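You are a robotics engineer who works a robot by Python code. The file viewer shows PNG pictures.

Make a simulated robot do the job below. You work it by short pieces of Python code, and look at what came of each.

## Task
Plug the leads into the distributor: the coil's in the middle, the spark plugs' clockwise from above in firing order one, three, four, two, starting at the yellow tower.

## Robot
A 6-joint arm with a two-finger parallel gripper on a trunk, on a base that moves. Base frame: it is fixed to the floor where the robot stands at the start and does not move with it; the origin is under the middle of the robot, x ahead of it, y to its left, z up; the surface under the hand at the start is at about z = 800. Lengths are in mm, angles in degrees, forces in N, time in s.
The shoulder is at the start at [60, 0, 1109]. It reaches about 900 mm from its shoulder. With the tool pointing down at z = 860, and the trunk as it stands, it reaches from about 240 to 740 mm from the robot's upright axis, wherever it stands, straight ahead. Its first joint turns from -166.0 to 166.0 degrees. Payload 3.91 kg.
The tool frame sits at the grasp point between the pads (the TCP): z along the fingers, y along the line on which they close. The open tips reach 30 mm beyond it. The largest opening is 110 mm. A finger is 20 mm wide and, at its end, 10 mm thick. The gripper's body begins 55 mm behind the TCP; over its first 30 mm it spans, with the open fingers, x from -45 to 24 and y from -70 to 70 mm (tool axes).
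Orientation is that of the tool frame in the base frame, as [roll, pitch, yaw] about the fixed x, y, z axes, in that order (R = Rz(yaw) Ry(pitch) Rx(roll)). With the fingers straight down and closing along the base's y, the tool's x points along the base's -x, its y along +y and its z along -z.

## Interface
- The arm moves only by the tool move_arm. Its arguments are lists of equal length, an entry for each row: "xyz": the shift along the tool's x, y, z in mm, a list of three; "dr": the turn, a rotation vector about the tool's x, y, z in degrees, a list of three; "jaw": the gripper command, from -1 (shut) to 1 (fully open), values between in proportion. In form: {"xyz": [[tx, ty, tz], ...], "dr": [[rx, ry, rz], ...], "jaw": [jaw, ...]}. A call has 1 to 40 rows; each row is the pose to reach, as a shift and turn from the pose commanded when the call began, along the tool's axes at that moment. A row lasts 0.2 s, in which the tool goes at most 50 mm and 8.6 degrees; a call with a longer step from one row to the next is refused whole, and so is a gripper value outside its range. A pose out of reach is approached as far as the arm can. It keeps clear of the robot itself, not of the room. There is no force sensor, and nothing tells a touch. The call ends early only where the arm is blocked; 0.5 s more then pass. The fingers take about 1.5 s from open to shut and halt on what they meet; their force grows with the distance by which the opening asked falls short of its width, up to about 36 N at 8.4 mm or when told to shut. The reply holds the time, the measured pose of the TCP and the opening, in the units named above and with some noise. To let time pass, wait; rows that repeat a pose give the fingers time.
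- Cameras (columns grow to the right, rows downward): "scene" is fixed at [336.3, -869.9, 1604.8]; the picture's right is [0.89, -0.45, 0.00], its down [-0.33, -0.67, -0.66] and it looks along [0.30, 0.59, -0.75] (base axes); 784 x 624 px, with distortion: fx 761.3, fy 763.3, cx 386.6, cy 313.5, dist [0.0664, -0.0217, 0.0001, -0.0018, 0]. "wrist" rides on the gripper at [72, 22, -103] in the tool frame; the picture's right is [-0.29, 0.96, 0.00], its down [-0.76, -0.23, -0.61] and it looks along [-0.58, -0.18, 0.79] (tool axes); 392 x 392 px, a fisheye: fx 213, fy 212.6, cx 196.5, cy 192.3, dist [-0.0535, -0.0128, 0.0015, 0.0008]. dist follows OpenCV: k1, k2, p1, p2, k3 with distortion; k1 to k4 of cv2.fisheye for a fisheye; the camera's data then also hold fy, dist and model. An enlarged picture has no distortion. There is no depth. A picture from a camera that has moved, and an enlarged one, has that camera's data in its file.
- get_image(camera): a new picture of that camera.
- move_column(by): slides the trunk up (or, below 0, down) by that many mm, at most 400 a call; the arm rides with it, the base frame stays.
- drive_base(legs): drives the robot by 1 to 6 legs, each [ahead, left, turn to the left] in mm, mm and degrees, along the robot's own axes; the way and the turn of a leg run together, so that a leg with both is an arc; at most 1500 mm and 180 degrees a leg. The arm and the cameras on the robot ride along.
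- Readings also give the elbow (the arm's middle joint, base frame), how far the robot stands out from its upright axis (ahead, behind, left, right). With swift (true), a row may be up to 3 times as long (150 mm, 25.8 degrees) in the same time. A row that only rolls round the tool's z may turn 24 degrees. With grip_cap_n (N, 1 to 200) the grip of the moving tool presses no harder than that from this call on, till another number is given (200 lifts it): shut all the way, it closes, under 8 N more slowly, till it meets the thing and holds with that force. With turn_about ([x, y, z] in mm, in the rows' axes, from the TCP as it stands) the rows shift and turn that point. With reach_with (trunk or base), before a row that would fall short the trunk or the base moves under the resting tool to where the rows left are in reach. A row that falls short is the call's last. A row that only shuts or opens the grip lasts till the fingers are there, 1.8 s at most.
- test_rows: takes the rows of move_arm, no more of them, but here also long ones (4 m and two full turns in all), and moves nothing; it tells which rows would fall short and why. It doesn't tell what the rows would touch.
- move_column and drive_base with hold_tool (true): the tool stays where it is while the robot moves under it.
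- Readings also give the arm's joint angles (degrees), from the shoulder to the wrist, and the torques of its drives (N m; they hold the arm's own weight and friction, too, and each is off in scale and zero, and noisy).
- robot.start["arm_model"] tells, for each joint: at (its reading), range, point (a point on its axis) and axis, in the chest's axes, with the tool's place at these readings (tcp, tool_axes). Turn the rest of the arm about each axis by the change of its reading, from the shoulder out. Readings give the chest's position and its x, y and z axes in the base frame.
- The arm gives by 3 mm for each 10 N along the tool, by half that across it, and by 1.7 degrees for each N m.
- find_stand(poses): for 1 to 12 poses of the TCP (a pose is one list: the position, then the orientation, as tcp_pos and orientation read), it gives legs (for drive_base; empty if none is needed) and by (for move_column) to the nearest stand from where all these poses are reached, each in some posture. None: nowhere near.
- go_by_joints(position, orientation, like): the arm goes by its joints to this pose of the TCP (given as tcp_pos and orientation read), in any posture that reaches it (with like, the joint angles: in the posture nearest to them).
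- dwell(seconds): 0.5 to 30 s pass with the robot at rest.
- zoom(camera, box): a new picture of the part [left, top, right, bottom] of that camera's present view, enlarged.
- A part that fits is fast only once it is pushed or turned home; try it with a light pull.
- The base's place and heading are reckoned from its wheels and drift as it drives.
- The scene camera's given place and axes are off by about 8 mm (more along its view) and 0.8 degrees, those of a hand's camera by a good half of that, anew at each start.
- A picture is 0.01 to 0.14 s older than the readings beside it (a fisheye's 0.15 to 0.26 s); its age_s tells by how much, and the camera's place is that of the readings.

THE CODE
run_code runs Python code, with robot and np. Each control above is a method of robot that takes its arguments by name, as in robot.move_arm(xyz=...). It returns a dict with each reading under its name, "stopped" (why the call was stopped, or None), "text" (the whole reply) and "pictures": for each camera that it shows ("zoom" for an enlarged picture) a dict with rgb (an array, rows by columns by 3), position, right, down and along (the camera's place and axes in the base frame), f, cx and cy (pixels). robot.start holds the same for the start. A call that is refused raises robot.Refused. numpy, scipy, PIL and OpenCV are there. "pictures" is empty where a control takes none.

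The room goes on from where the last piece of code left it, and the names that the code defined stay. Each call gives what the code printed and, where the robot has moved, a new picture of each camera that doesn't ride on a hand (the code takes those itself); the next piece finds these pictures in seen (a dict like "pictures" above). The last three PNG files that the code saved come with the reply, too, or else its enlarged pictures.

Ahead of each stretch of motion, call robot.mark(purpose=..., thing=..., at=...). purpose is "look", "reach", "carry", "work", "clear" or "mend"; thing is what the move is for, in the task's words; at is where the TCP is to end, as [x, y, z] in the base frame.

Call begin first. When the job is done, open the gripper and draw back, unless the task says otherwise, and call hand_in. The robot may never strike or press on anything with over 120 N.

Request:
begin()

```text
The code runs in /workdir/runs/start0.
clock: 0.0
tcp_pos: [249.3, 230.4, 1197.0]
orientation: [179.9, -0.1, -179.9]
grip_width: 109.9
joint angles: [-50.5, -0.3, 0.0, 97.3, 0.0, 83.0, 50.5]
joint torques: [0.12, -5.36, -0.13, -7.05, 0.05, 0.02, -0.07]
elbow: [39.4, -23.7, 1473.4]
trunk travel left (down, up): [-549.0, 41.0]
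robot x, y, heading: [2.3, 1.9, -0.0]
stands out: [304.0, 296.0, 301.0, 296.0]
chest position: [0.2, 0.7, 1108.6]
chest axes: [[1.0, 0.0, 0.0], [0.0, 1.0, -0.0007], [0.0, 0.0007, 1.0]]
at 0 s; pictures: scene
```

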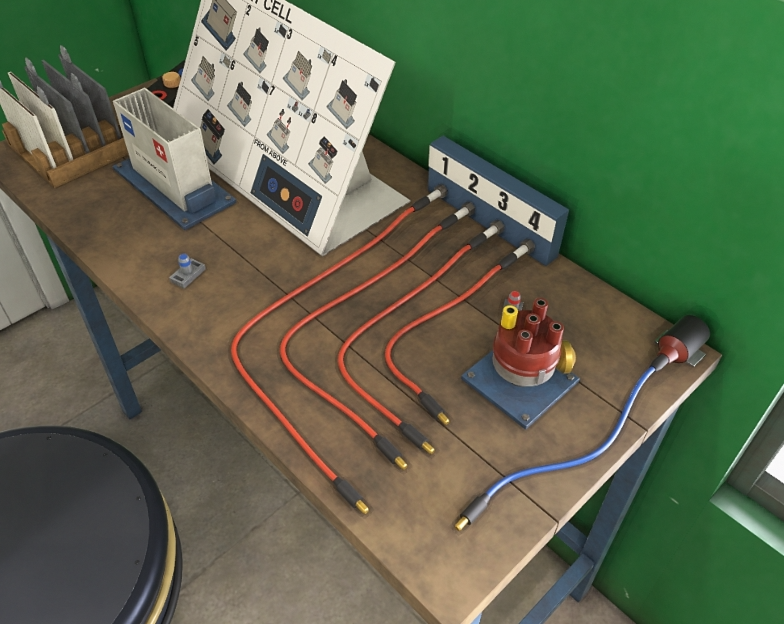

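```python
import json
from PIL import Image
print({k:(v if k not in('pictures','text') else None) for k,v in robot.start.items()})
print(robot.start['text'])
p=robot.start['pictures']
for k,v in p.items():
    print(k,{a:b for a,b in v.items() if a!='rgb'})
z=robot.zoom(camera='scene',box=[450,270,610,430])
print({a:b for a,b in z['pictures']['zoom'].items() if a!='rgb'}, z['pictures']['zoom']['rgb'].shape)
Z1=z['pictures']['zoom']
Image.fromarray(Z1['rgb']).save('z1.png')
z=robot.zoom(camera='scene',box=[310,370,510,550])
Z2=z['pictures']['zoom']
Image.fromarray(Z2['rgb']).save('z2.png')
w=robot.get_image(camera='wrist')
W0=w['pictures']['wrist']
print({a:b for a,b in W0.items() if a!='rgb'})
Image.fromarray(W0['rgb']).resize((784,784)).save('w0.png')
```

```text
{'stopped': None, 'text': None, 'clock': 0.0, 'tcp_pos': [249.3, 230.4, 1197.0], 'orientation': [179.9, -0.1, -179.9], 'grip_width': 109.9, 'joint angles': [-50.5, -0.3, 0.0, 97.3, 0.0, 83.0, 50.5], 'joint torques': [0.12, -5.36, -0.13, -7.05, 0.05, 0.02, -0.07], 'elbow': [39.4, -23.7, 1473.4], 'trunk travel left (down, up)': [-549.0, 41.0], 'robot x, y, heading': [2.3, 1.9, -0.0], 'stands out': [304.0, 296.0, 301.0, 296.0], 'chest position': [0.2, 0.7, 1108.6], 'chest axes': [[1.0, 0.0, 0.0], [0.0, 1.0, -0.0007], [0.0, 0.0007, 1.0]], 'pictures': None, 'arm_model': {'at': [-50.53, -0.26, 0.0, 97.26, -0.01, 83.0, 50.54], 'range': [[-164.0, 164.0], [-84.0, 118.0], [0.0, 0.0], [2.0, 152.0], [-164.0, 164.0], [-115.0, 115.0], [-172.0, 172.0]], 'point': [[60.0, -0.7, -165.5], [60.0, -0.8, 0.2], [59.7, -1.3, 109.4], [39.9, -25.5, 364.0], [105.4, 54.1, 321.2], [249.6, 229.2, 293.4], [249.6, 229.2, 223.4]], 'axis': [[0.0, 0.0007, -1.0], [-0.772, 0.6356, 0.0005], [0.0, 0.0, 0.0], [-0.772, 0.6356, 0.0005], [0.6309, 0.7663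, -0.1214], [-0.772, 0.6356, 0.0004], [0.0, 0.0007, -1.0]], 'slides': [False, False, False, False, False, False, False], 'tcp': [249.6, 229.3, 88.4], 'tool_axes': [[-1.0, 0.0001, 0.0], [0.0001, 1.0, 0.0007], [0.0, 0.0007, -1.0]]}}
clock: 0.0
tcp_pos: [249.3, 230.4, 1197.0]
orientation: [179.9, -0.1, -179.9]
grip_width: 109.9
joint angles: [-50.5, -0.3, 0.0, 97.3, 0.0, 83.0, 50.5]
joint torques: [0.12, -5.36, -0.13, -7.05, 0.05, 0.02, -0.07]
elbow: [39.4, -23.7, 1473.4]
trunk travel left (down, up): [-549.0, 41.0]
robot x, y, heading: [2.3, 1.9, -0.0]
stands out: [304.0, 296.0, 301.0, 296.0]
chest position: [0.2, 0.7, 1108.6]
chest axes: [[1.0, 0.0, 0.0], [0.0, 1.0, -0.0007], [0.0, 0.0007, 1.0]]
scene {'position': array([ 336.3, -869.9, 1604.8]), 'right': array([ 0.8949, -0.4463,  0.    ]), 'down': array([-0.3334, -0.6685, -0.6648]), 'along': array([ 0.2967,  0.5949, -0.747 ]), 'f': 761.3, 'cx': 386.6, 'cy': 313.5, 'fy': 763.3, 'dist': array([ 0.0664, -0.0217,  0.0001, -0.0018,  0.    ]), 'model': 'radial', 'age_s': 0.067}
wrist {'position': array([ 178.4,  252.8, 1300.3]), 'right': array([ 0.2903,  0.957 , -0.0011]), 'down': array([ 0.7605, -0.23  ,  0.6072]), 'along': array([ 0.5808, -0.1771, -0.7945]), 'f': 213.0, 'cx': 196.5, 'cy': 192.3, 'fy': 212.6, 'dist': array([-0.0535, -0.0128,  0.0015,  0.0008]), 'model': 'fisheye', 'age_s': 0.238}
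{'position': array([ 336.3, -869.9, 1604.8]), 'right': array([ 0.8949, -0.4463,  0.    ]), 'down': array([-0.3334, -0.6685, -0.6648]), 'along': array([ 0.2967,  0.5949, -0.747 ]), 'f': 3008.4, 'cx': -172.9, 'cy': 171.2, 'age_s': 0.067} (630, 784, 3)
{'position': array([ 178.4,  252.8, 1300.3]), 'right': array([ 0.2903,  0.957 , -0.0011]), 'down': array([ 0.7605, -0.23  ,  0.6072]), 'along': array([ 0.5808, -0.1771, -0.7945]), 'f': 213.0, 'cx': 196.5, 'cy': 192.3, 'fy': 212.6, 'dist': array([-0.0535, -0.0128,  0.0015,  0.0008]), 'model': 'fisheye', 'age_s': 0.238}
at 0 s; pictures: z1.png, z2.png, w0.png
```

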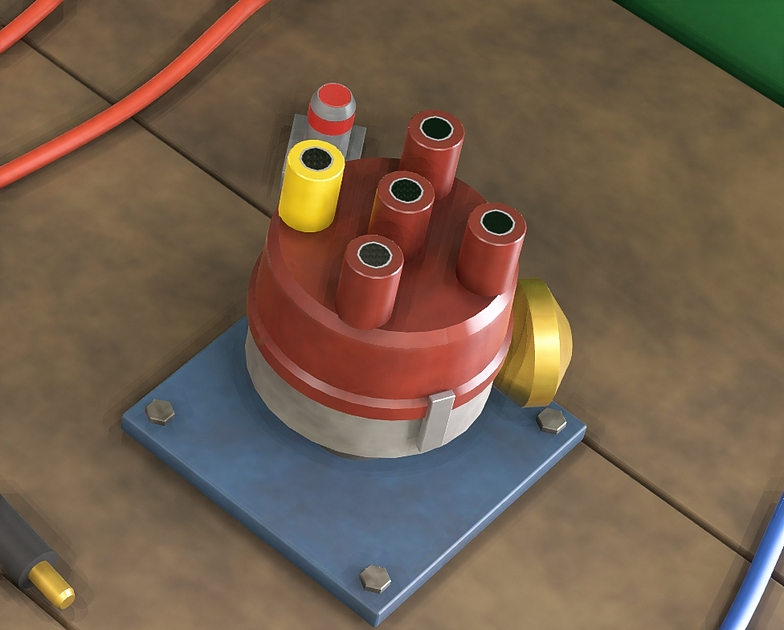

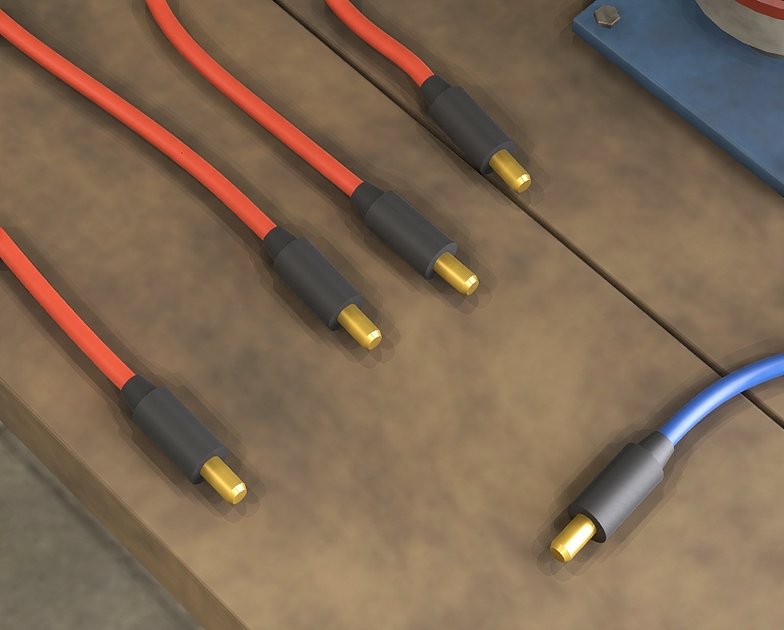

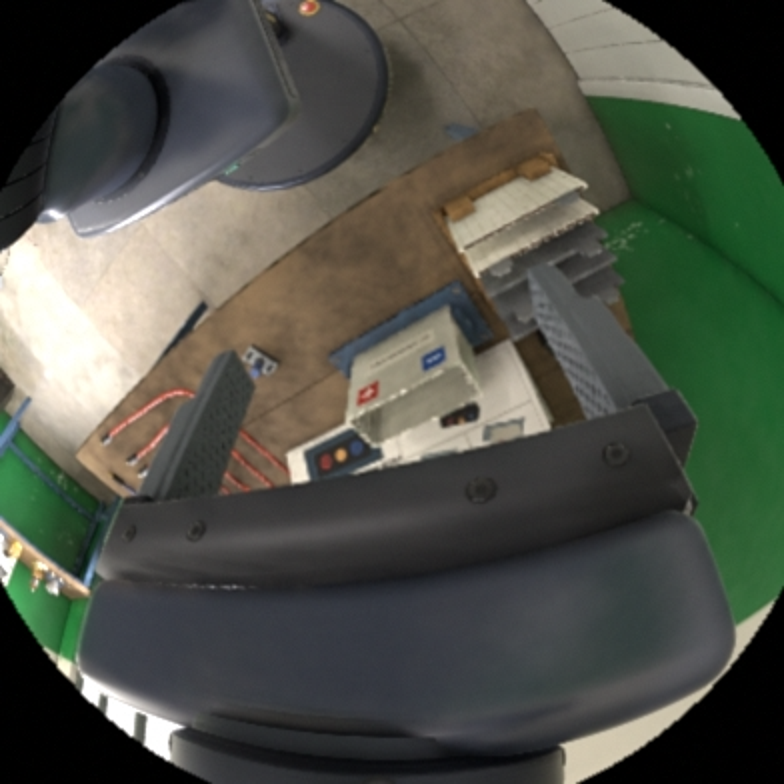

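```python
import cv2
from scipy.spatial.transform import Rotation as Rot
def ray(c,u,v):
    f=c['f'];fy=c.get('fy',f)
    K=np.array([[f,0,c['cx']],[0,fy,c['cy']],[0,0,1.]])
    pt=np.array([[[u,v]]],float)
    if 'dist' in c and c.get('model')=='fisheye':
        xy=cv2.fisheye.undistortPoints(pt,K,np.array(c['dist'],float))[0,0]
    elif 'dist' in c:
        xy=cv2.undistortPoints(pt,K,np.array(c['dist'],float))[0,0]
    else:
        xy=np.array([(u-c['cx'])/f,(v-c['cy'])/fy])
    d=xy[0]*np.array(c['right'])+xy[1]*np.array(c['down'])+np.array(c['along'])
    return np.array(c['position'],float),d/np.linalg.norm(d)
def onz(c,u,v,z):
    o,d=ray(c,u,v); return o+d*(z-o[2])/d[2]
def proj(c,P):
    P=np.atleast_2d(np.array(P,float))-np.array(c['position'])
    X=np.stack([P@np.array(c['right']),P@np.array(c['down']),P@np.array(c['along'])],1)
    f=c['f'];fy=c.get('fy',f)
    K=np.array([[f,0,c['cx']],[0,fy,c['cy']],[0,0,1.]])
    if 'dist' in c and c.get('model')=='fisheye':
        r=np.hypot(X[:,0],X[:,1]); th=np.arctan2(r,X[:,2]);k=c['dist']
        td=th*(1+k[0]*th**2+k[1]*th**4+k[2]*th**6+k[3]*th**8)
        return np.stack([c['cx']+f*td*X[:,0]/np.maximum(r,1e-9),c['cy']+fy*td*X[:,1]/np.maximum(r,1e-9)],1)
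    elif 'dist' in c:
        return cv2.projectPoints(X,np.zeros(3),np.zeros(3),K,np.array(c['dist'],float))[0][:,0]
    return np.stack([c['cx']+f*X[:,0]/X[:,2],c['cy']+fy*X[:,1]/X[:,2]],1)
np.set_printoptions(precision=1,suppress=True,linewidth=160)
S0=robot.start['pictures']['scene']
for n,(u,v) in dict(tblcorner=(720,354),tblfront=(215,380),tblfront2=(440,622),tblright=(560,522),p1=(432,198),p2=(460,214),p3=(490,232),p4=(520,251),coil=(655,364),bend1=(234,350),bend2=(284,350),bend3=(342,358),bend4=(388,358)).items():
    print(n,onz(S0,u,v,805))
for n,(u,v) in dict(a_tip=(238,496),a_sh=(210,467),a_b=(150,404),a_e=(128,381),b_tip=(374,340),b_sh=(346,313),b_b=(288,253),b_e=(268,233),c_tip=(471,286),c_sh=(441,262),c_b=(380,207),c_e=(358,188),d_tip=(522,183),d_sh=(498,158),d_b=(445,98),d_e=(426,79),bl_tip=(559,553),bl_sh=(586,523),bl_b=(648,457),bl_e=(668,436)).items():
    print(n,onz(Z2,u,v,808))
for n,(u,v) in dict(pl1=(123,420),pl2=(378,613),pl3=(586,428)).items():
    print(n,onz(Z1,u,v,808))
for zz in (880,900,920):
  for n,(u,v) in dict(Y=(316,159),C=(406,190),T2=(436,128),T3=(497,222),T4=(374,255)).items():
    print(zz,n,onz(Z1,u,v,zz))
z=robot.zoom(camera='scene',box=[400,120,600,300])
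Z3=z['pictures']['zoom']
Image.fromarray(Z3['rgb']).save('z3.png')
z=robot.zoom(camera='scene',box=[580,280,760,460])
Z4=z['pictures']['zoom']
Image.fromarray(Z4['rgb']).save('z4.png')
z=robot.zoom(camera='scene',box=[470,275,600,380])
Z5=z['pictures']['zoom']
Image.fromarray(Z5['rgb']).save('z5.png')
```

```text
tblcorner [1019.  -495.3  805. ]
tblfront [ 403.  -236.7  805. ]
tblfront2 [ 514.5 -635.9  805. ]
tblright [ 688.9 -600.3  805. ]
p1 [831.6 -41.9 805. ]
p2 [852.6 -96.2 805. ]
p3 [ 873.  -153.5  805. ]
p4 [ 891.2 -210.1  805. ]
coil [ 931.4 -470.7  805. ]
bend1 [ 441.2 -200.   805. ]
bend2 [ 501.1 -230.   805. ]
bend3 [ 565.2 -277.4  805. ]
bend4 [ 620.2 -304.9  805. ]
a_tip [ 498.4 -493.4  808. ]
a_sh [ 494.7 -480.1  808. ]
a_b [ 486.6 -450.5  808. ]
a_e [ 483.6 -439.5  808. ]
b_tip [ 563.9 -462.2  808. ]
b_sh [ 560.2 -448.8  808. ]
b_b [ 553.1 -418.7  808. ]
b_e [ 550.5 -408.4  808. ]
c_tip [ 603.3 -458.4  808. ]
c_sh [ 598.6 -445.5  808. ]
c_b [ 590.2 -416.3  808. ]
c_e [ 586.9 -405.8  808. ]
d_tip [ 639.5 -429.8  808. ]
d_sh [ 637.1 -416.8  808. ]
d_b [ 632.6 -385.6  808. ]
d_e [ 630.4 -375.1  808. ]
bl_tip [ 581.1 -556.7  808. ]
bl_sh [ 594.  -551.6  808. ]
bl_b [ 623.9 -540.5  808. ]
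bl_e [ 633.7 -537.   808. ]
pl1 [ 691.1 -377.4  808. ]
pl2 [ 724.6 -478.4  808. ]
pl3 [ 826.  -448.3  808. ]
880 Y [ 768.2 -358.6  880. ]
880 C [ 786.7 -382.8  880. ]
880 T2 [ 810.6 -364.6  880. ]
880 T3 [ 805. -407.  880.]
880 T4 [ 762.5 -401.1  880. ]
900 Y [ 756.2 -372.7  900. ]
900 C [ 774.3 -396.2  900. ]
900 T2 [ 797.5 -378.5  900. ]
900 T3 [ 792.1 -419.8  900. ]
900 T4 [ 750.7 -414.   900. ]
920 Y [ 744.3 -386.8  920. ]
920 C [ 761.9 -409.7  920. ]
920 T2 [ 784.5 -392.4  920. ]
920 T3 [ 779.2 -432.6  920. ]
920 T4 [ 738.9 -427.   920. ]
at 0 s; pictures: z3.png, z4.png, z5.png
```

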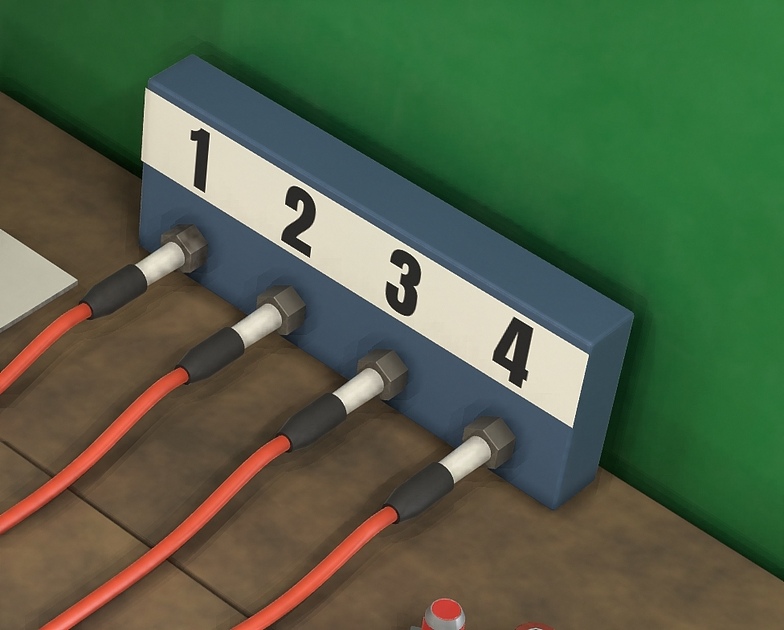

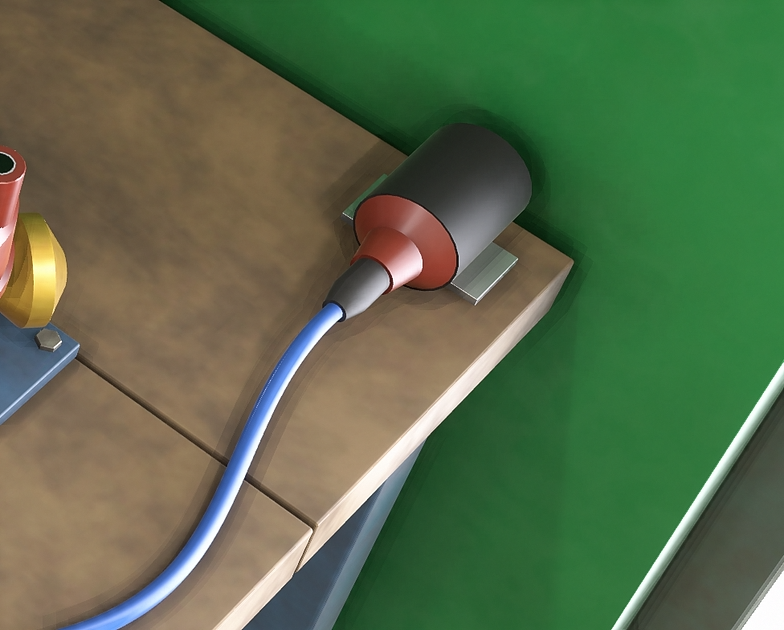

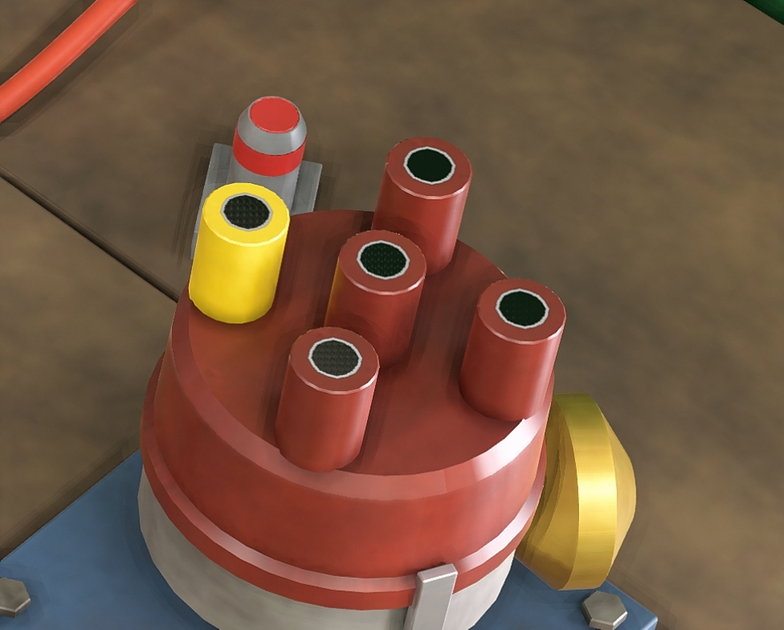

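```python
AM=robot.start['arm_model']
JI=[0,1,3,4,5,6]
q_at=np.array(AM['at']);AX=np.array(AM['axis']);PT=np.array(AM['point']);RG=np.array(AM['range'])
T0=np.eye(4);T0[:3,:3]=Rot.from_matrix(np.array(AM['tool_axes']).T).as_matrix();T0[:3,3]=AM['tcp']
def fk(q,full=False):
    T=np.eye(4);pts=[];axs=[]
    for i in JI:
        a=AX[i]/np.linalg.norm(AX[i])
        pts.append(T[:3,:3]@PT[i]+T[:3,3]);axs.append(T[:3,:3]@a)
        R=Rot.from_rotvec(a*np.radians(q[i]-q_at[i])).as_matrix()
        E=np.eye(4);E[:3,:3]=R;E[:3,3]=PT[i]-R@PT[i]
        T=T@E
    return (T@T0,np.array(pts),np.array(axs)) if full else T@T0
def ik(p,R,q0,chest):
    q=np.array(q0,float);p=np.array(p)-chest
    for it in range(60):
        T,pts,axs=fk(q,True)
        e=np.r_[p-T[:3,3],300*Rot.from_matrix(R@T[:3,:3].T).as_rotvec()]
        if np.linalg.norm(e)<0.05:break
        J=np.stack([np.r_[np.cross(a,T[:3,3]-pp),300*a] for a,pp in zip(axs,pts)],1)
        dq=np.linalg.solve(J.T@J+25*np.eye(6),J.T@e)
        dq*=min(1,0.3/np.abs(dq).max())
        q[JI]+=np.degrees(dq)
    return q,np.linalg.norm(e)
def margin(q): return min(min(q[i]-RG[i,0],RG[i,1]-q[i]) for i in JI)
def Rtool(az,tilt):
    # tool x (camera side) toward azimuth az when upright; tilt>0: fingers point toward az, tilt<0: away from it
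    a=np.radians(az);d=np.array([np.cos(a),np.sin(a),0]);t=np.radians(tilt)
    z=np.sin(t)*d+np.cos(t)*np.array([0,0,-1.]);x=np.cos(t)*d+np.sin(t)*np.array([0,0,1.])
    return np.stack([x,np.cross(z,x),z],1)
TILT=40
targets=[('pickB',(609,-546,808),200,TILT),('insB',(759,-413,942),190,TILT-90),
('pick1',(490,-465,808),285,TILT),('ins1',(741,-390,942),170,TILT-90),
('pick3',(594,-431,808),286,TILT),('ins3',(781,-396,942),320,TILT-90),
('pick4',(635,-401,808),279,TILT),('ins4',(776,-436,942),275,TILT-90),
('pick2',(557,-434,808),283,TILT),('ins2',(736,-430,942),200,TILT-90)]
nn=np.array([0.963,0.269,0]);tt=np.array([0.269,-0.963,0])
for (n_,t_) in [(0,500),(10,600),(10,700),(60,550)]:
    b=n_*nn+t_*tt;chest=b+np.array([0,0,1140])
    print('base',b)
    for name,g,az,tl in targets:
        R=Rtool(az,tl);p=np.array(g)-28*R[:,2]
        q0=np.array([0,30,0,70,0,80,0.]);
        # follow a path from the plain pose
        R0=Rtool(180,0);rv=Rot.from_matrix(R@R0.T).as_rotvec();q=q0
        for s in np.linspace(0,1,6):
            Rs=Rtool(180+s*(az-180),s*tl);q,e=ik(np.array(g)-28*Rs[:,2],Rs,q,chest)
        print('  ',name,q,round(e,1),round(margin(q)))
z=robot.zoom(camera='scene',box=[210,170,560,520])
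Z6=z['pictures']['zoom']
Image.fromarray(Z6['rgb']).save('z6.png')
```

```text
base [ 134.5 -481.5    0. ]
   pickB [  1.3  76.8   0.   60.  -13.7  81.4 -14.5] 0.0 34
   insB [ -5.6  49.1   0.  102.2  -9.1 -21.5   5.6] 0.0 50
   pick1 [-32.2  64.6   0.  112.4 -69.4  41.   -4.4] 0.0 40
   ins1 [ -18.4   49.2    0.   102.2 -127.8   27.5  150.3] 0.0 22
   pick3 [-28.6  66.5   0.   93.6 -58.   47.8 -26.6] 0.0 51
   ins3 [   2.3   92.6    0.     2.5   31.8  123.4 -135.2] 26.8 -8
   pick4 [-28.8  70.2   0.   79.5 -46.5  56.5 -34.7] 0.0 48
   ins4 [  12.4   71.3    0.    48.6   47.4   83.  -123.6] 0.0 32
   pick2 [-30.6  65.6   0.   98.6 -57.2  46.9 -20.9] 0.0 52
   ins2 [   1.4   48.     0.   105.4  141.6   26.6 -158.8] 0.0 13
base [ 171.  -575.1    0. ]
   pickB [-8.9 74.   0.  68.  -7.3 77.6 -7. ] 0.0 37
   insB [ -20.5   48.2    0.   105.  -159.9   24.1  168.3] 0.0 4
   pick1 [-49.3  64.7   0.  106.6 -48.3  45.4 -10.1] 0.0 45
   ins1 [ -33.    49.7    0.   100.7 -107.9   33.3  142.1] 0.0 30
   pick3 [-41.9  67.7   0.   88.7 -45.7  53.9 -26.5] 0.0 50
   ins3 [  -5.4   88.9    0.    10.6   37.   115.1 -129.1] 0.0 0
   pick4 [-40.3  71.9   0.   74.2 -38.   63.3 -32.2] 0.0 46
   ins4 [   3.9   64.7    0.    63.5   52.6   72.3 -125.3] 0.0 43
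   pick2 [-44.6  66.7   0.   93.1 -43.4  53.  -21.6] 0.0 51
   ins2 [-14.1  46.5   0.  110.4  -9.9 -27.    5. ] 0.0 42
base [ 197.9 -671.4    0. ]
   pickB [-19.8  73.8   0.   68.5  -0.1  77.7  -0.1] 0.0 37
   insB [ -35.    49.6    0.   100.9 -131.5   25.7  151.2] 0.0 21
   pick1 [-61.2  66.3   0.   94.8 -32.9  54.9 -15.9] 0.0 52
   ins1 [-45.5  52.7   0.   92.5 -89.   39.2 131.8] 0.0 40
   pick3 [-52.6  70.9   0.   77.5 -35.4  63.3 -28.2] 0.0 47
   ins3 [ -13.7   85.1    0.    18.7   40.1  106.7 -125.2] 0.0 8
   pick4 [-49.8  76.2   0.   61.9 -30.6  73.2 -31.9] 0.0 42
   ins4 [  -6.2   61.8    0.    70.    58.6   63.8 -123.9] 0.0 48
   pick2 [-55.4  69.6   0.   81.5 -32.4  62.6 -23.7] 0.0 48
   ins2 [ -30.3   47.2    0.   108.2 -161.9   26.1  170.2] 0.0 2
base [ 205.7 -513.5    0. ]
   pickB [ -2.3  70.8   0.   77.6 -12.   70.7  -9.7] 0.0 44
   insB [ -12.5   45.3    0.   114.6 -176.2   29.9  178.2] 0.0 -12
   pick1 [-46.3  65.2   0.  118.1 -62.3  38.4   4.6] 0.0 34
   ins1 [ -27.4   45.9    0.   112.3 -125.1   34.7  156.7] 0.0 15
   pick3 [-38.4  65.2   0.  101.5 -55.1  46.5 -17.1] 0.0 51
   ins3 [  -0.3   78.4    0.    33.2   31.3  107.9 -140.8] 0.0 7
   pick4 [-37.1  67.7   0.   88.5 -44.1  54.6 -25.8] 0.0 50
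   ins4 [  10.7   61.6    0.    70.5   50.1   73.9 -132. ] 0.0 40
   pick2 [-41.3  64.7   0.  105.7 -52.9  45.2 -11.9] 0.0 46
   ins2 [  -4.4   44.3    0.   118.5  158.2   33.7 -171.8] 0.0 0
at 0 s; pictures: z6.png
```

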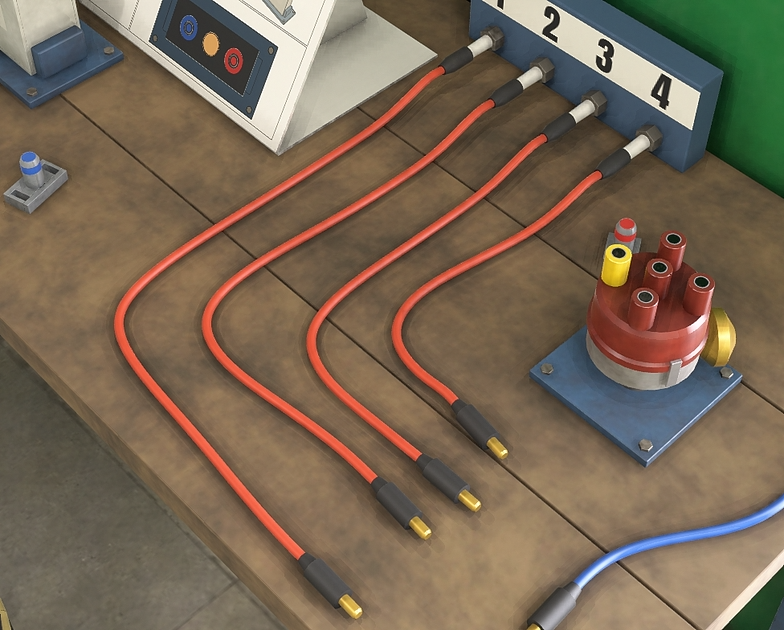

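```python
def Zm(cam,box,name=None):
    c=robot.zoom(camera=cam,box=[int(round(b)) for b in box])['pictures']['zoom']
    if name: Image.fromarray(c['rgb']).save(name)
    return c
A=Zm('wrist',[60,160,160,260],'a.png')
B=Zm('wrist',[250,120,350,220],'b.png')
C=Zm('scene',[420,400,700,624],'c.png')
print(A['rgb'].shape,{a:b for a,b in A.items() if a!='rgb'})
for n,(u,v,z) in dict(footL=(133,416,0),footRB=(585,600,0),basefront=(178,540,300),basefront2=(178,540,200),e1=(215,380,800),e2=(0,185,800)).items():
    P=onz(S0,u,v,z);print(n,P,P@nn,P@tt)
def length(c,pts,zs):
    P=np.array([onz(c,u,v,z) for (u,v),z in zip(pts,zs)]);return np.linalg.norm(np.diff(P,axis=0),axis=1).sum(),P[0],P[-1]
print('4',length(Z6,[(600,175),(570,205),(530,232),(470,263),(420,292),(398,325),(405,355),(430,382),(455,402)],[825,812,804,804,804,804,804,805,808]))
print('3',length(Z6,[(545,137),(515,165),(470,200),(400,245),(335,293),(313,335),(325,380),(365,420),(420,458)],[825,812,804,804,804,804,804,805,808]))
print('B',length(S0,[(654,368),(637,386),(625,412),(612,440),(590,458),(550,467),(510,477),(487,495)],[825,815,804,804,804,804,804,808]))
```

```text
(392, 392, 3) {'position': array([ 178.4,  252.8, 1300.3]), 'right': array([ 0.3,  1. , -0. ]), 'down': array([ 0.8, -0.2,  0.6]), 'along': array([ 0.6, -0.2, -0.8]), 'f': 609.3, 'cx': 497.7, 'cy': 128.5, 'age_s': 0.238}
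footL [254.  384.8  -0. ] 348.1467963686341 -302.18757796420823
footRB [ 988.6 -495.5    0. ] 818.700209629705 743.0943663420993
basefront [ 276.2 -150.3  300. ] 225.51088352854606 219.07637497755715
basefront2 [271.6 -95.2 200. ] 235.90765571804224 164.73072621740675
e1 [ 403.4 -232.8  800. ] 325.8630521129434 332.6631519509754
e2 [217.6 302.1 800. ] 290.796768488822 -232.3710875405899
4 (np.float64(304.9110259618252), array([ 833.2, -242.3,  825. ]), array([ 630.5, -376.2,  808. ]))
3 (np.float64(412.729983700995), array([ 816.4, -184.5,  825. ]), array([ 586.8, -407. ,  808. ]))
B (np.float64(301.4955527916889), array([ 911.2, -485.3,  825. ]), array([ 631.8, -536.9,  808. ]))
at 0 s; pictures: a.png, b.png, c.png
```

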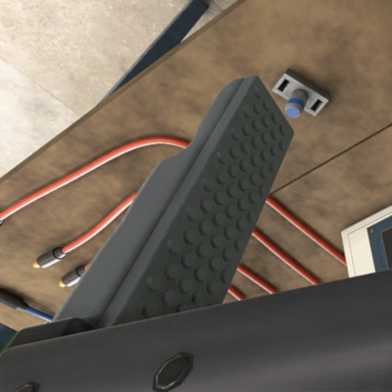

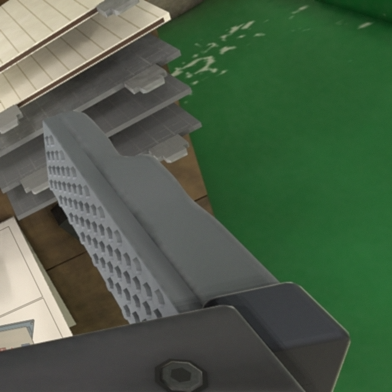

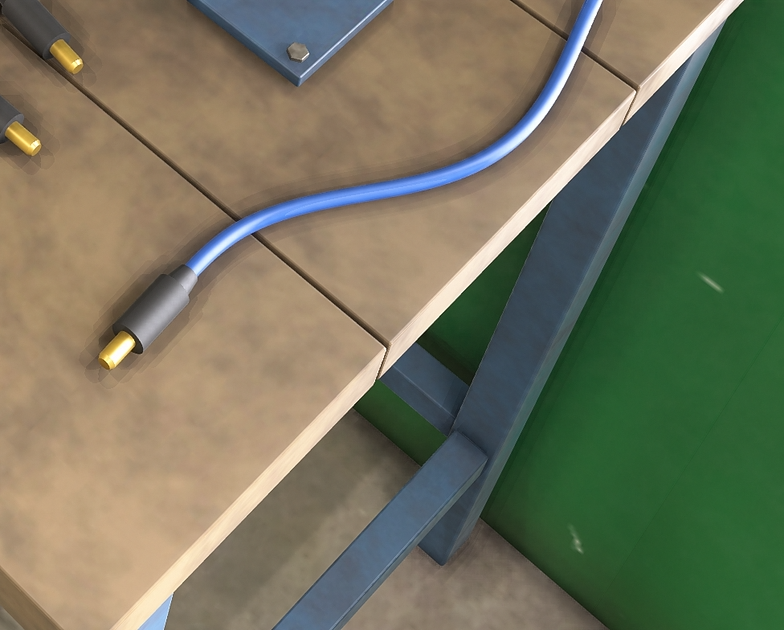

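```python
def pose(r):
    return np.array(r['tcp_pos'],float),Rot.from_euler('xyz',r['orientation'],degrees=True).as_matrix()
p0,R0=pose(robot.start)
def tool_plane(c,u,v,p,R,axis,val):
    o,d=ray(c,u,v);o=R.T@(o-p);d=R.T@d
    return o+d*(val-o[axis])/d[axis]
print('cam in tool',R0.T@(A['position']-p0))
for n,(u,v) in dict(tipA=(256,76),tipB=(294,133),edgeA=(135,322),edgeB=(226,303)).items():
    print(n,tool_plane(A,u,v,p0,R0,1,-55))
for n,(u,v) in dict(tipA=(43,121),tipB=(48,183),edgeA=(166,316),edgeB=(130,324)).items():
    print(n,tool_plane(B,u,v,p0,R0,1,55))
for n,(u,v,x) in dict(t0=(43,120,7),t1=(80,111,7),s1=(122,155,9),s2=(155,157,9),s3=(195,200,11),s4=(280,283,15)).items():
    print(n,tool_plane(B,u,v,p0,R0,0,x))
D=Zm('scene',[150,320,480,624],'d.png')
E=Zm('scene',[0,150,250,450],'e.png')
```

```text
cam in tool [  71.    22.7 -103.1]
tipA [ 13.3 -55.   18.6]
tipB [ -4.9 -55.   19.1]
edgeA [  9.7 -55.  -46.6]
edgeB [ -6.3 -55.  -31.7]
tipA [ 0.9 55.  44.5]
tipB [-20.6  55.   46.3]
edgeA [ -3.6  55.  -33.8]
edgeB [-20.7  55.  -18. ]
t0 [ 7.  52.4 32.3]
t1 [ 7.  61.5 31.6]
s1 [ 9.  60.8  1.6]
s2 [ 9.  65.7 -2.5]
s3 [ 11.   63.9 -22.5]
s4 [ 15.   61.4 -49.4]
at 0 s; pictures: d.png, e.png
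```

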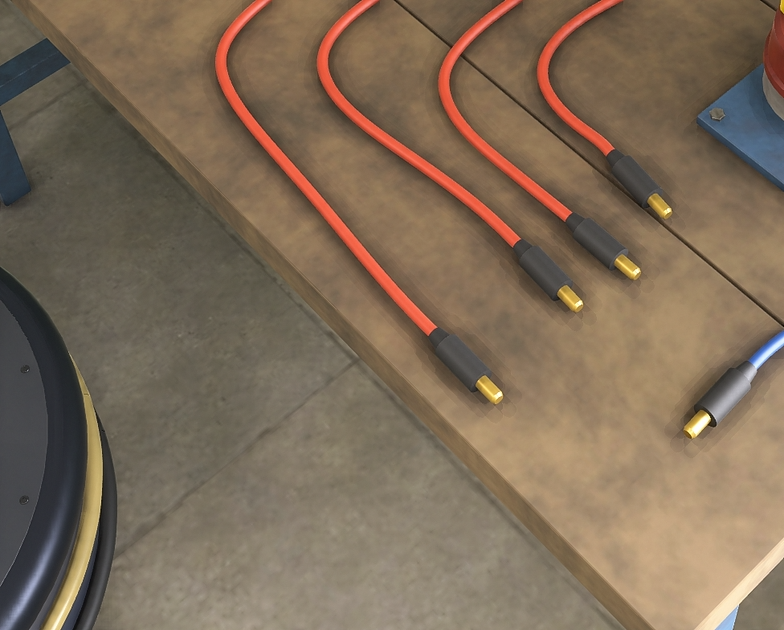

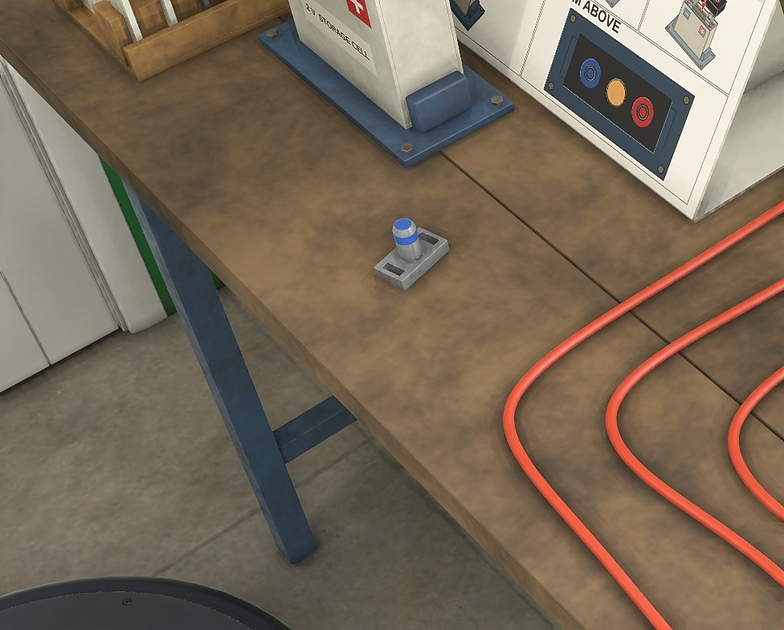

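```python
e=[onz(D,u,v,800) for u,v in [(70,35),(360,335),(655,628)]]+[onz(E,u,v,800) for u,v in [(0,37),(300,335),(585,628)]]
e=np.array(e);print(e)
u_,s_,vt=np.linalg.svd(e-e.mean(0));tt=vt[0]*np.sign(vt[0][0]);nn=np.array([-tt[1],tt[0],0]);print(tt*100,nn*100,np.degrees(np.arctan2(nn[1],nn[0])),e@nn)
for n,P in dict(footL=onz(E,293,563,0),footL2=onz(E,316,547,0),footRB=onz(C,442,565,0),cornerRB=onz(S0,720,354,800),edgeR=onz(C,385,348,800),dist=np.array([759,-413,0])).items(): print(n,P,round(P@nn),round(P@tt))
def solve_path(g,az,tl,chest,qs=None):
    q=np.array([0,30,0,70,0,80,0.])
    for s in np.linspace(0,1,6):
        Rs=Rtool(180+s*(az-180),s*tl);q,e=ik(np.array(g)-28*Rs[:,2],Rs,q,chest)
    return q,e
targets=[('pickB',(609,-546,808),200,40),('insB',(759,-413,942),160,-50),
('pick1',(490,-465,808),285,40),('ins1',(741,-390,942),160,-50),
('pick3',(594,-431,808),286,45),('ins3',(781,-396,942),315,-45),
('pick4',(635,-401,808),279,40),('ins4',(776,-436,942),280,-50),
('pick2',(557,-434,808),283,40),('ins2',(736,-430,942),255,-50)]
for (n_,t_,h) in [(30,600,1109),(50,600,1109),(50,600,1030),(30,700,1109),(20,760,1109),(80,540,1109)]:
    b=n_*nn+t_*tt;chest=b+np.array([0,0,h])
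    print('base',n_,t_,b,h)
    for name,g,az,tl in targets:
        q,e=solve_path(g,az,tl,chest)
        print('  ',name,q,round(e,1),round(margin(q)))
```

```text
[[ 360.7 -129.4  800. ]
 [ 447.3 -419.3  800. ]
 [ 516.6 -636.1  800. ]
 [ 204.9  364.6  800. ]
 [ 340.2  -63.4  800. ]
 [ 430.6 -362.9  800. ]]
[ 29.6 -95.5   0. ] [95.5 29.6  0. ] 17.220925928855927 [306.2 303.2 305.1 303.6 306.2 303.9]
footL [245.4 380.1   0. ] 347 -290
footL2 [275.7 390.6   0. ] 379 -291
footRB [ 973.2 -492.8    0. ] 784 759
cornerRB [1023.2 -493.   800. ] 831 774
edgeR [ 687.4 -598.4  800. ] 479 775
dist [ 759 -413    0] 603 619
base 30 600 [ 206.3 -564.2    0. ] 1109
   pickB [-8.3 66.8  0.  78.7 -7.9 74.1 -6.9] 0.0 41
   insB [-33.3  44.3   0.  103.1 -93.7  38.  135.3] 0.0 37
   pick1 [-52.9  58.8   0.  114.3 -46.3  44.6  -7.8] 0.0 38
   ins1 [-37.6  44.2   0.  103.4 -90.1  40.3 135.5] 0.0 37
   pick3 [-46.   63.8   0.   95.1 -46.3  57.9 -21.6] 0.0 54
   ins3 [  -4.8   70.4    0.    41.5   33.1   99.2 -134.1] 0.0 16
   pick4 [-42.1  65.1   0.   83.8 -37.8  61.7 -29.4] 0.0 53
   ins4 [   4.9   59.     0.    69.    49.6   76.1 -128.3] 0.0 39
   pick2 [-47.1  60.4   0.  101.4 -42.5  52.  -19.1] 0.0 51
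   ins2 [   5.1   47.3    0.    95.7   69.5   53.6 -132.6] 0.0 39
base 50 600 [ 225.4 -558.3    0. ] 1109
   pickB [-7.9 65.3  0.  83.1 -8.2 71.2 -6.6] 0.0 44
   insB [-34.1  42.8   0.  106.8 -95.7  38.6 138.9] 0.0 33
   pick1 [-55.2  58.8   0.  117.  -46.2  42.9  -4.8] 0.0 35
   ins1 [-38.6  42.7   0.  107.  -91.8  40.9 138.8] 0.0 33
   pick3 [-47.4  63.1   0.   98.4 -46.5  56.4 -18.9] 0.0 54
   ins3 [  -4.4   67.1    0.    48.4   32.6   96.4 -136.4] 0.0 19
   pick4 [-43.2  63.9   0.   87.7 -38.   59.9 -27.1] 0.0 54
   ins4 [   5.8   56.9    0.    73.7   49.7   74.9 -130.8] 0.0 40
   pick2 [-48.7  59.8   0.  104.7 -42.7  50.4 -16.4] 0.0 47
   ins2 [   6.1   45.7    0.    99.5   70.3   53.4 -135.4] 0.0 37
base 50 600 [ 225.4 -558.3    0. ] 1030
   pickB [-7.9 54.6  0.  86.1 -7.9 78.8 -7.7] 0.0 36
   insB [-34.1  31.    0.  105.9 -79.9  39.1 118.6] 0.0 46
   pick1 [-55.2  42.9   0.  120.9 -38.7  51.8 -15.8] 0.0 31
   ins1 [-38.7  30.9   0.  106.1 -77.4  42.1 119.7] 0.0 46
   pick3 [-47.4  50.5   0.  102.2 -42.8  62.7 -26.1] 0.0 50
   ins3 [  -4.4   60.5    0.    46.8   33.4  103.2 -131.9] 0.0 12
   pick4 [-43.2  52.8   0.   90.8 -35.5  66.4 -32.5] 0.0 49
   ins4 [   5.8   48.7    0.    72.8   48.3   80.9 -123.8] 0.0 34
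   pick2 [-48.7  46.5   0.  108.1 -38.   58.  -24.3] 0.0 44
   ins2 [   6.1   35.     0.    98.6   63.1   58.  -122.6] 0.0 49
base 30 700 [ 235.9 -659.7    0. ] 1109
   pickB [-20.1  66.4   0.   79.9   0.   73.8   0.1] 0.0 41
   insB [-46.3  47.5   0.   95.3 -78.5  45.7 129.3] 0.0 43
   pick1 [-65.5  60.3   0.  102.2 -30.2  54.5 -13.6] 0.0 50
   ins1 [-50.1  47.9   0.   94.3 -75.4  48.1 129.2] 0.0 43
   pick3 [-56.9  66.9   0.   83.5 -35.4  67.3 -23.9] 0.0 48
   ins3 [ -13.8   68.     0.    46.5   37.2   92.3 -128.8] 0.0 23
   pick4 [-52.2  69.    0.   72.4 -29.7  71.2 -28.7] 0.0 44
   ins4 [  -5.4   55.7    0.    76.3   55.8   67.3 -126.6] 0.0 45
   pick2 [-58.6  63.3   0.   89.9 -30.8  61.6 -21. ] 0.0 53
   ins2 [  -8.4   45.     0.   101.2   81.5   45.3 -134.1] 0.0 38
base 20 760 [ 244.1 -720.     0. ] 1109
   pickB [-26.9  67.7   0.   76.1   4.5  76.1   4.2] 0.0 39
   insB [-52.1  51.1   0.   86.8 -70.7  50.6 124.4] 0.0 48
   pick1 [-69.8  62.7   0.   91.9 -24.8  62.2 -16.2] 0.0 53
   ins1 [-55.5  51.9   0.   85.1 -68.1  53.1 124.2] 0.0 48
   pick3 [-61.4  70.4   0.   72.7 -31.   74.7 -25.9] 0.0 40
   ins3 [ -19.3   69.6    0.    43.2   39.6   90.5 -123.7] 0.0 24
   pick4 [-56.7  73.3   0.   60.9 -26.2  78.8 -29.4] 0.0 36
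   ins4 [ -12.2   55.9    0.    76.    59.    63.2 -123.5] 0.0 49
   pick2 [-63.1  66.6   0.   79.4 -26.2  69.  -22.6] 0.0 46
   ins2 [ -17.    45.5    0.   100.1   87.5   40.5 -132.5] 0.0 39
base 80 540 [ 236.3 -492.1    0. ] 1109
   pickB [  0.2  64.3   0.   86.4 -13.9  68.2 -10.5] 0.0 47
   insB [ -25.5   39.8    0.   114.8 -110.9   35.9  148.4] 0.0 24
   pick1 [-48.1  60.1   0.  126.6 -64.2  36.8   9.3] 0.0 25
   ins1 [ -30.6   39.5    0.   115.8 -106.2   38.1  148.3] 0.0 24
   pick3 [-41.1  61.6   0.  108.4 -56.8  50.  -11.9] 0.0 44
   ins3 [   1.9   65.2    0.    52.4   29.1   97.4 -142.3] 0.0 18
   pick4 [-37.3  61.2   0.   98.  -45.5  52.6 -23.3] 0.0 54
   ins4 [  13.1   56.9    0.    73.6   45.8   79.1 -134.6] 0.0 36
   pick2 [-42.1  58.8   0.  114.4 -54.5  43.7  -8.6] 0.0 38
   ins2 [  15.6   45.8    0.    99.1   63.9   58.5 -137.7] 0.0 34
at 0 s; pictures: none, as the robot has not moved
```

```python
w=robot.get_image(camera='wrist')['pictures']['wrist']
im=cv2.resize(w['rgb'],None,fx=3,fy=3,interpolation=cv2.INTER_CUBIC).copy()
circ=[(206+304*np.cos(a),-564+304*np.sin(a),0) for a in np.linspace(0,2*np.pi,40)]
for u,v in proj(w,circ): cv2.circle(im,(int(u*3),int(v*3)),3,(255,0,0),-1)
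for u,v in proj(w,[(336,-870,z) for z in range(0,1600,100)]): cv2.circle(im,(int(u*3),int(v*3)),3,(0,0,255),-1)
Image.fromarray(im[:900,:700]).save('a.png')
```

```text
at 0 s; pictures: a.png
```

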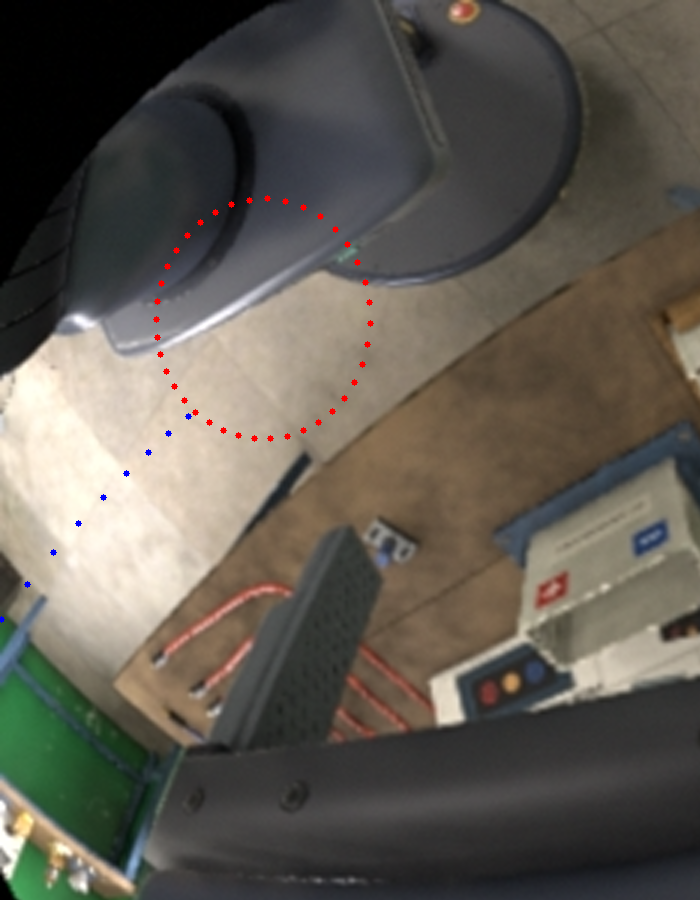

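```python
print(onz(w,440/3,170/3,930),onz(w,115/3,350/3,930))
robot.mark(purpose='reach',thing="the coil's lead",at=[453,-336,1197])
r=robot.drive_base(legs=[[204,-566,0]])
print(r['text'])
W1=robot.get_image(camera='wrist')['pictures']['wrist']
Image.fromarray(W1['rgb']).resize((784,784)).save('a.png')
```

```text
[148.  173.5 930. ] [ 141.6 -107.4  930. ]
clock: 3.5
tcp_pos: [450.1, -331.7, 1196.9]
orientation: [-179.9, 0.0, -179.4]
grip_width: 109.9
joint angles: [-50.5, -0.3, 0.0, 97.3, 0.0, 83.0, 50.5]
joint torques: [-0.11, -4.9, 0.04, -7.23, -0.07, 0.08, -0.02]
elbow: [245.6, -585.5, 1470.4]
trunk travel left (down, up): [-549.0, 41.0]
robot x, y, heading: [204.2, -563.4, 0.7]
stands out: [304.0, 296.0, 301.0, 296.0]
chest position: [201.9, -564.4, 1108.5]
chest axes: [[0.9999, 0.0112, 0.0001], [-0.0112, 0.9999, -0.001], [-0.0001, 0.001, 1.0]]
at 3 s; pictures: scene, a.png
```

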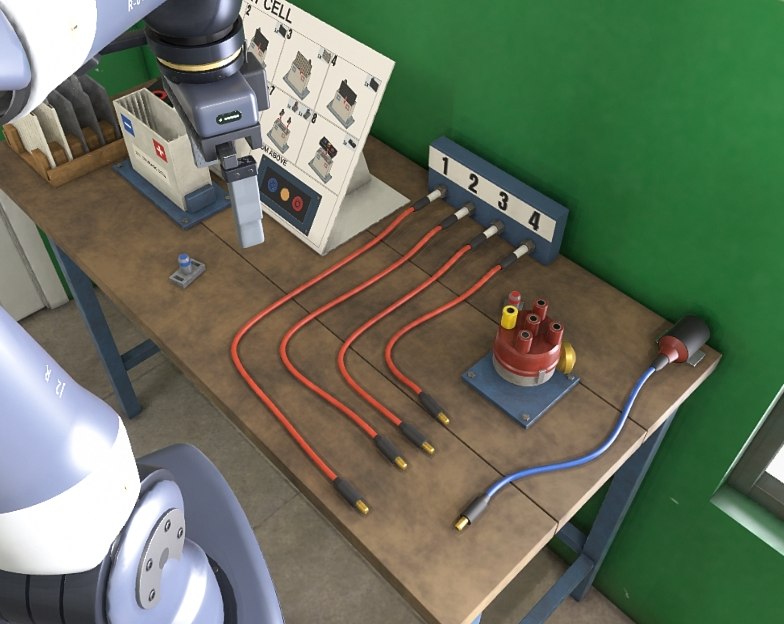

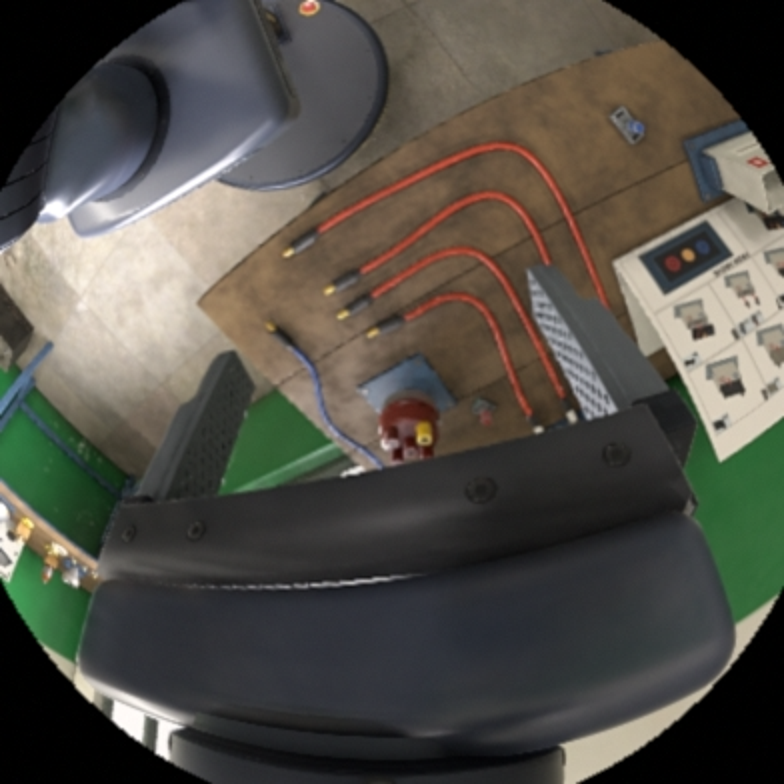

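```python
def readpose(n=6):
    P=[];Q=[];G=[]
    for i in range(n):
        r=robot.get_image(camera='wrist');p,R=pose(r);P.append(p);Q.append(R);G.append(r['grip_width'])
    return np.mean(P,0),Rot.from_matrix(np.array(Q)).mean().as_matrix(),np.mean(G),np.std(P,0),r
try:
    V1=readpose();print(V1[:4]);print(V1[4]['text'])
except Exception as ex:
    print('ERR',ex, robot.get_image(camera='wrist').keys())
```

```text
ERR 'tcp_pos' dict_keys(['stopped', 'text', 'taken', 'pictures'])
at 3 s; pictures: none, as the robot has not moved
```

```python
np.set_printoptions(precision=4,suppress=True,linewidth=160)
for i in range(4):
    g=robot.get_image(camera='wrist');c=g['pictures']['wrist'];print(c['position'],c['right'],c['down'],c['along'],c['age_s'])
print(g['text'],g['taken'])
p1,R1=pose(r)
print(R1.T@(c['position']-p1),R1.T@c['right'],R1.T@c['down'],R1.T@c['along'])
c=W0;print(R0.T@(c['position']-p0),R0.T@c['right'],R0.T@c['down'],R0.T@c['along'])
print([m for m in dir(robot) if not m.startswith('_')])
t=robot.test_rows(xyz=[[0,0,10]],dr=[[0,0,0]],jaw=[1]);print(t)
```

```text
[ 378.1 -309.6 1299.8] [ 0.2796  0.9601 -0.0009] [ 0.7626 -0.2215  0.6078] [ 0.5833 -0.1706 -0.7941] 0.245
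[ 378.1 -309.6 1299.8] [ 0.2796  0.9601 -0.0009] [ 0.7626 -0.2215  0.6078] [ 0.5833 -0.1706 -0.7941] 0.245
[ 378.1 -309.6 1299.8] [ 0.2796  0.9601 -0.0009] [ 0.7626 -0.2215  0.6078] [ 0.5833 -0.1706 -0.7941] 0.245
[ 378.1 -309.6 1299.8] [ 0.2796  0.9601 -0.0009] [ 0.7626 -0.2215  0.6078] [ 0.5833 -0.1706 -0.7941] 0.245
taken 
[  71.7646   22.6731 -102.9397] [-0.2896  0.9571 -0.0008] [-0.7602 -0.2305 -0.6074] [-0.5815 -0.1753  0.7944]
[  71.041    22.7038 -103.1367] [-0.292   0.9565  0.0023] [-0.759  -0.2303 -0.6089] [-0.5819 -0.1795  0.7932]
['Refused', 'start']
{'stopped': None, 'text': 'every row is in reach', 'every row is in reach': '', 'pictures': {}}
at 3 s; pictures: scene
```

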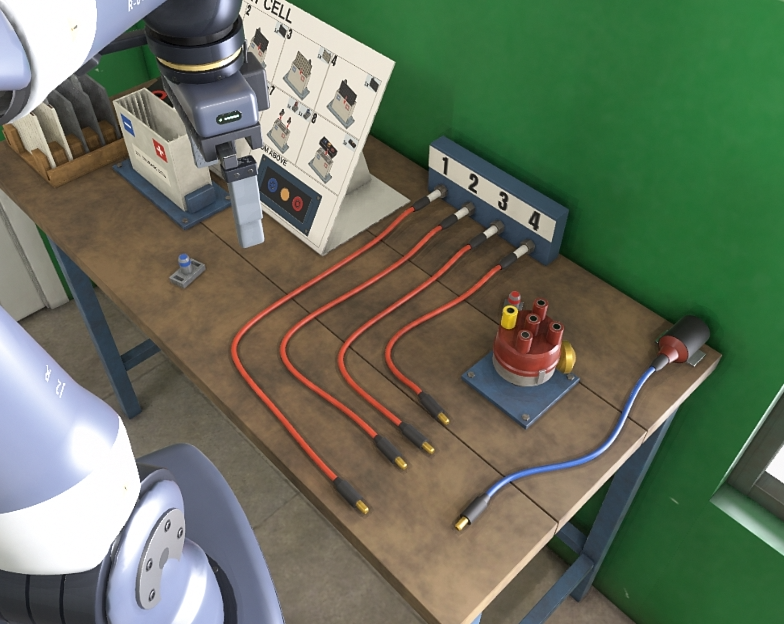

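```python
np.set_printoptions(precision=2,suppress=True,linewidth=160)
def camR(c): return Rot.from_matrix(np.stack([c['right'],c['down'],c['along']],1)).as_matrix()
PAIRS=[(p0,R0,W0),(p1,R1,W1)]
def mount():
    t=np.mean([R.T@(c['position']-p) for p,R,c in PAIRS],0)
    Rm=Rot.from_matrix(np.array([R.T@camR(c) for p,R,c in PAIRS])).mean().as_matrix()
    return t,Rm
def show(c,name,k=2):
    Image.fromarray(c['rgb']).resize((c['rgb'].shape[1]*k,c['rgb'].shape[0]*k),Image.BICUBIC).save(name)
V1a=Zm('wrist',[125,105,205,185]);show(V1a,'a.png')
V1b=Zm('wrist',[172,170,242,240]);show(V1b,'b.png')
V1s=Zm('scene',[180,130,320,260],'c.png')
```

```text
at 3 s; pictures: a.png, b.png, c.png
```

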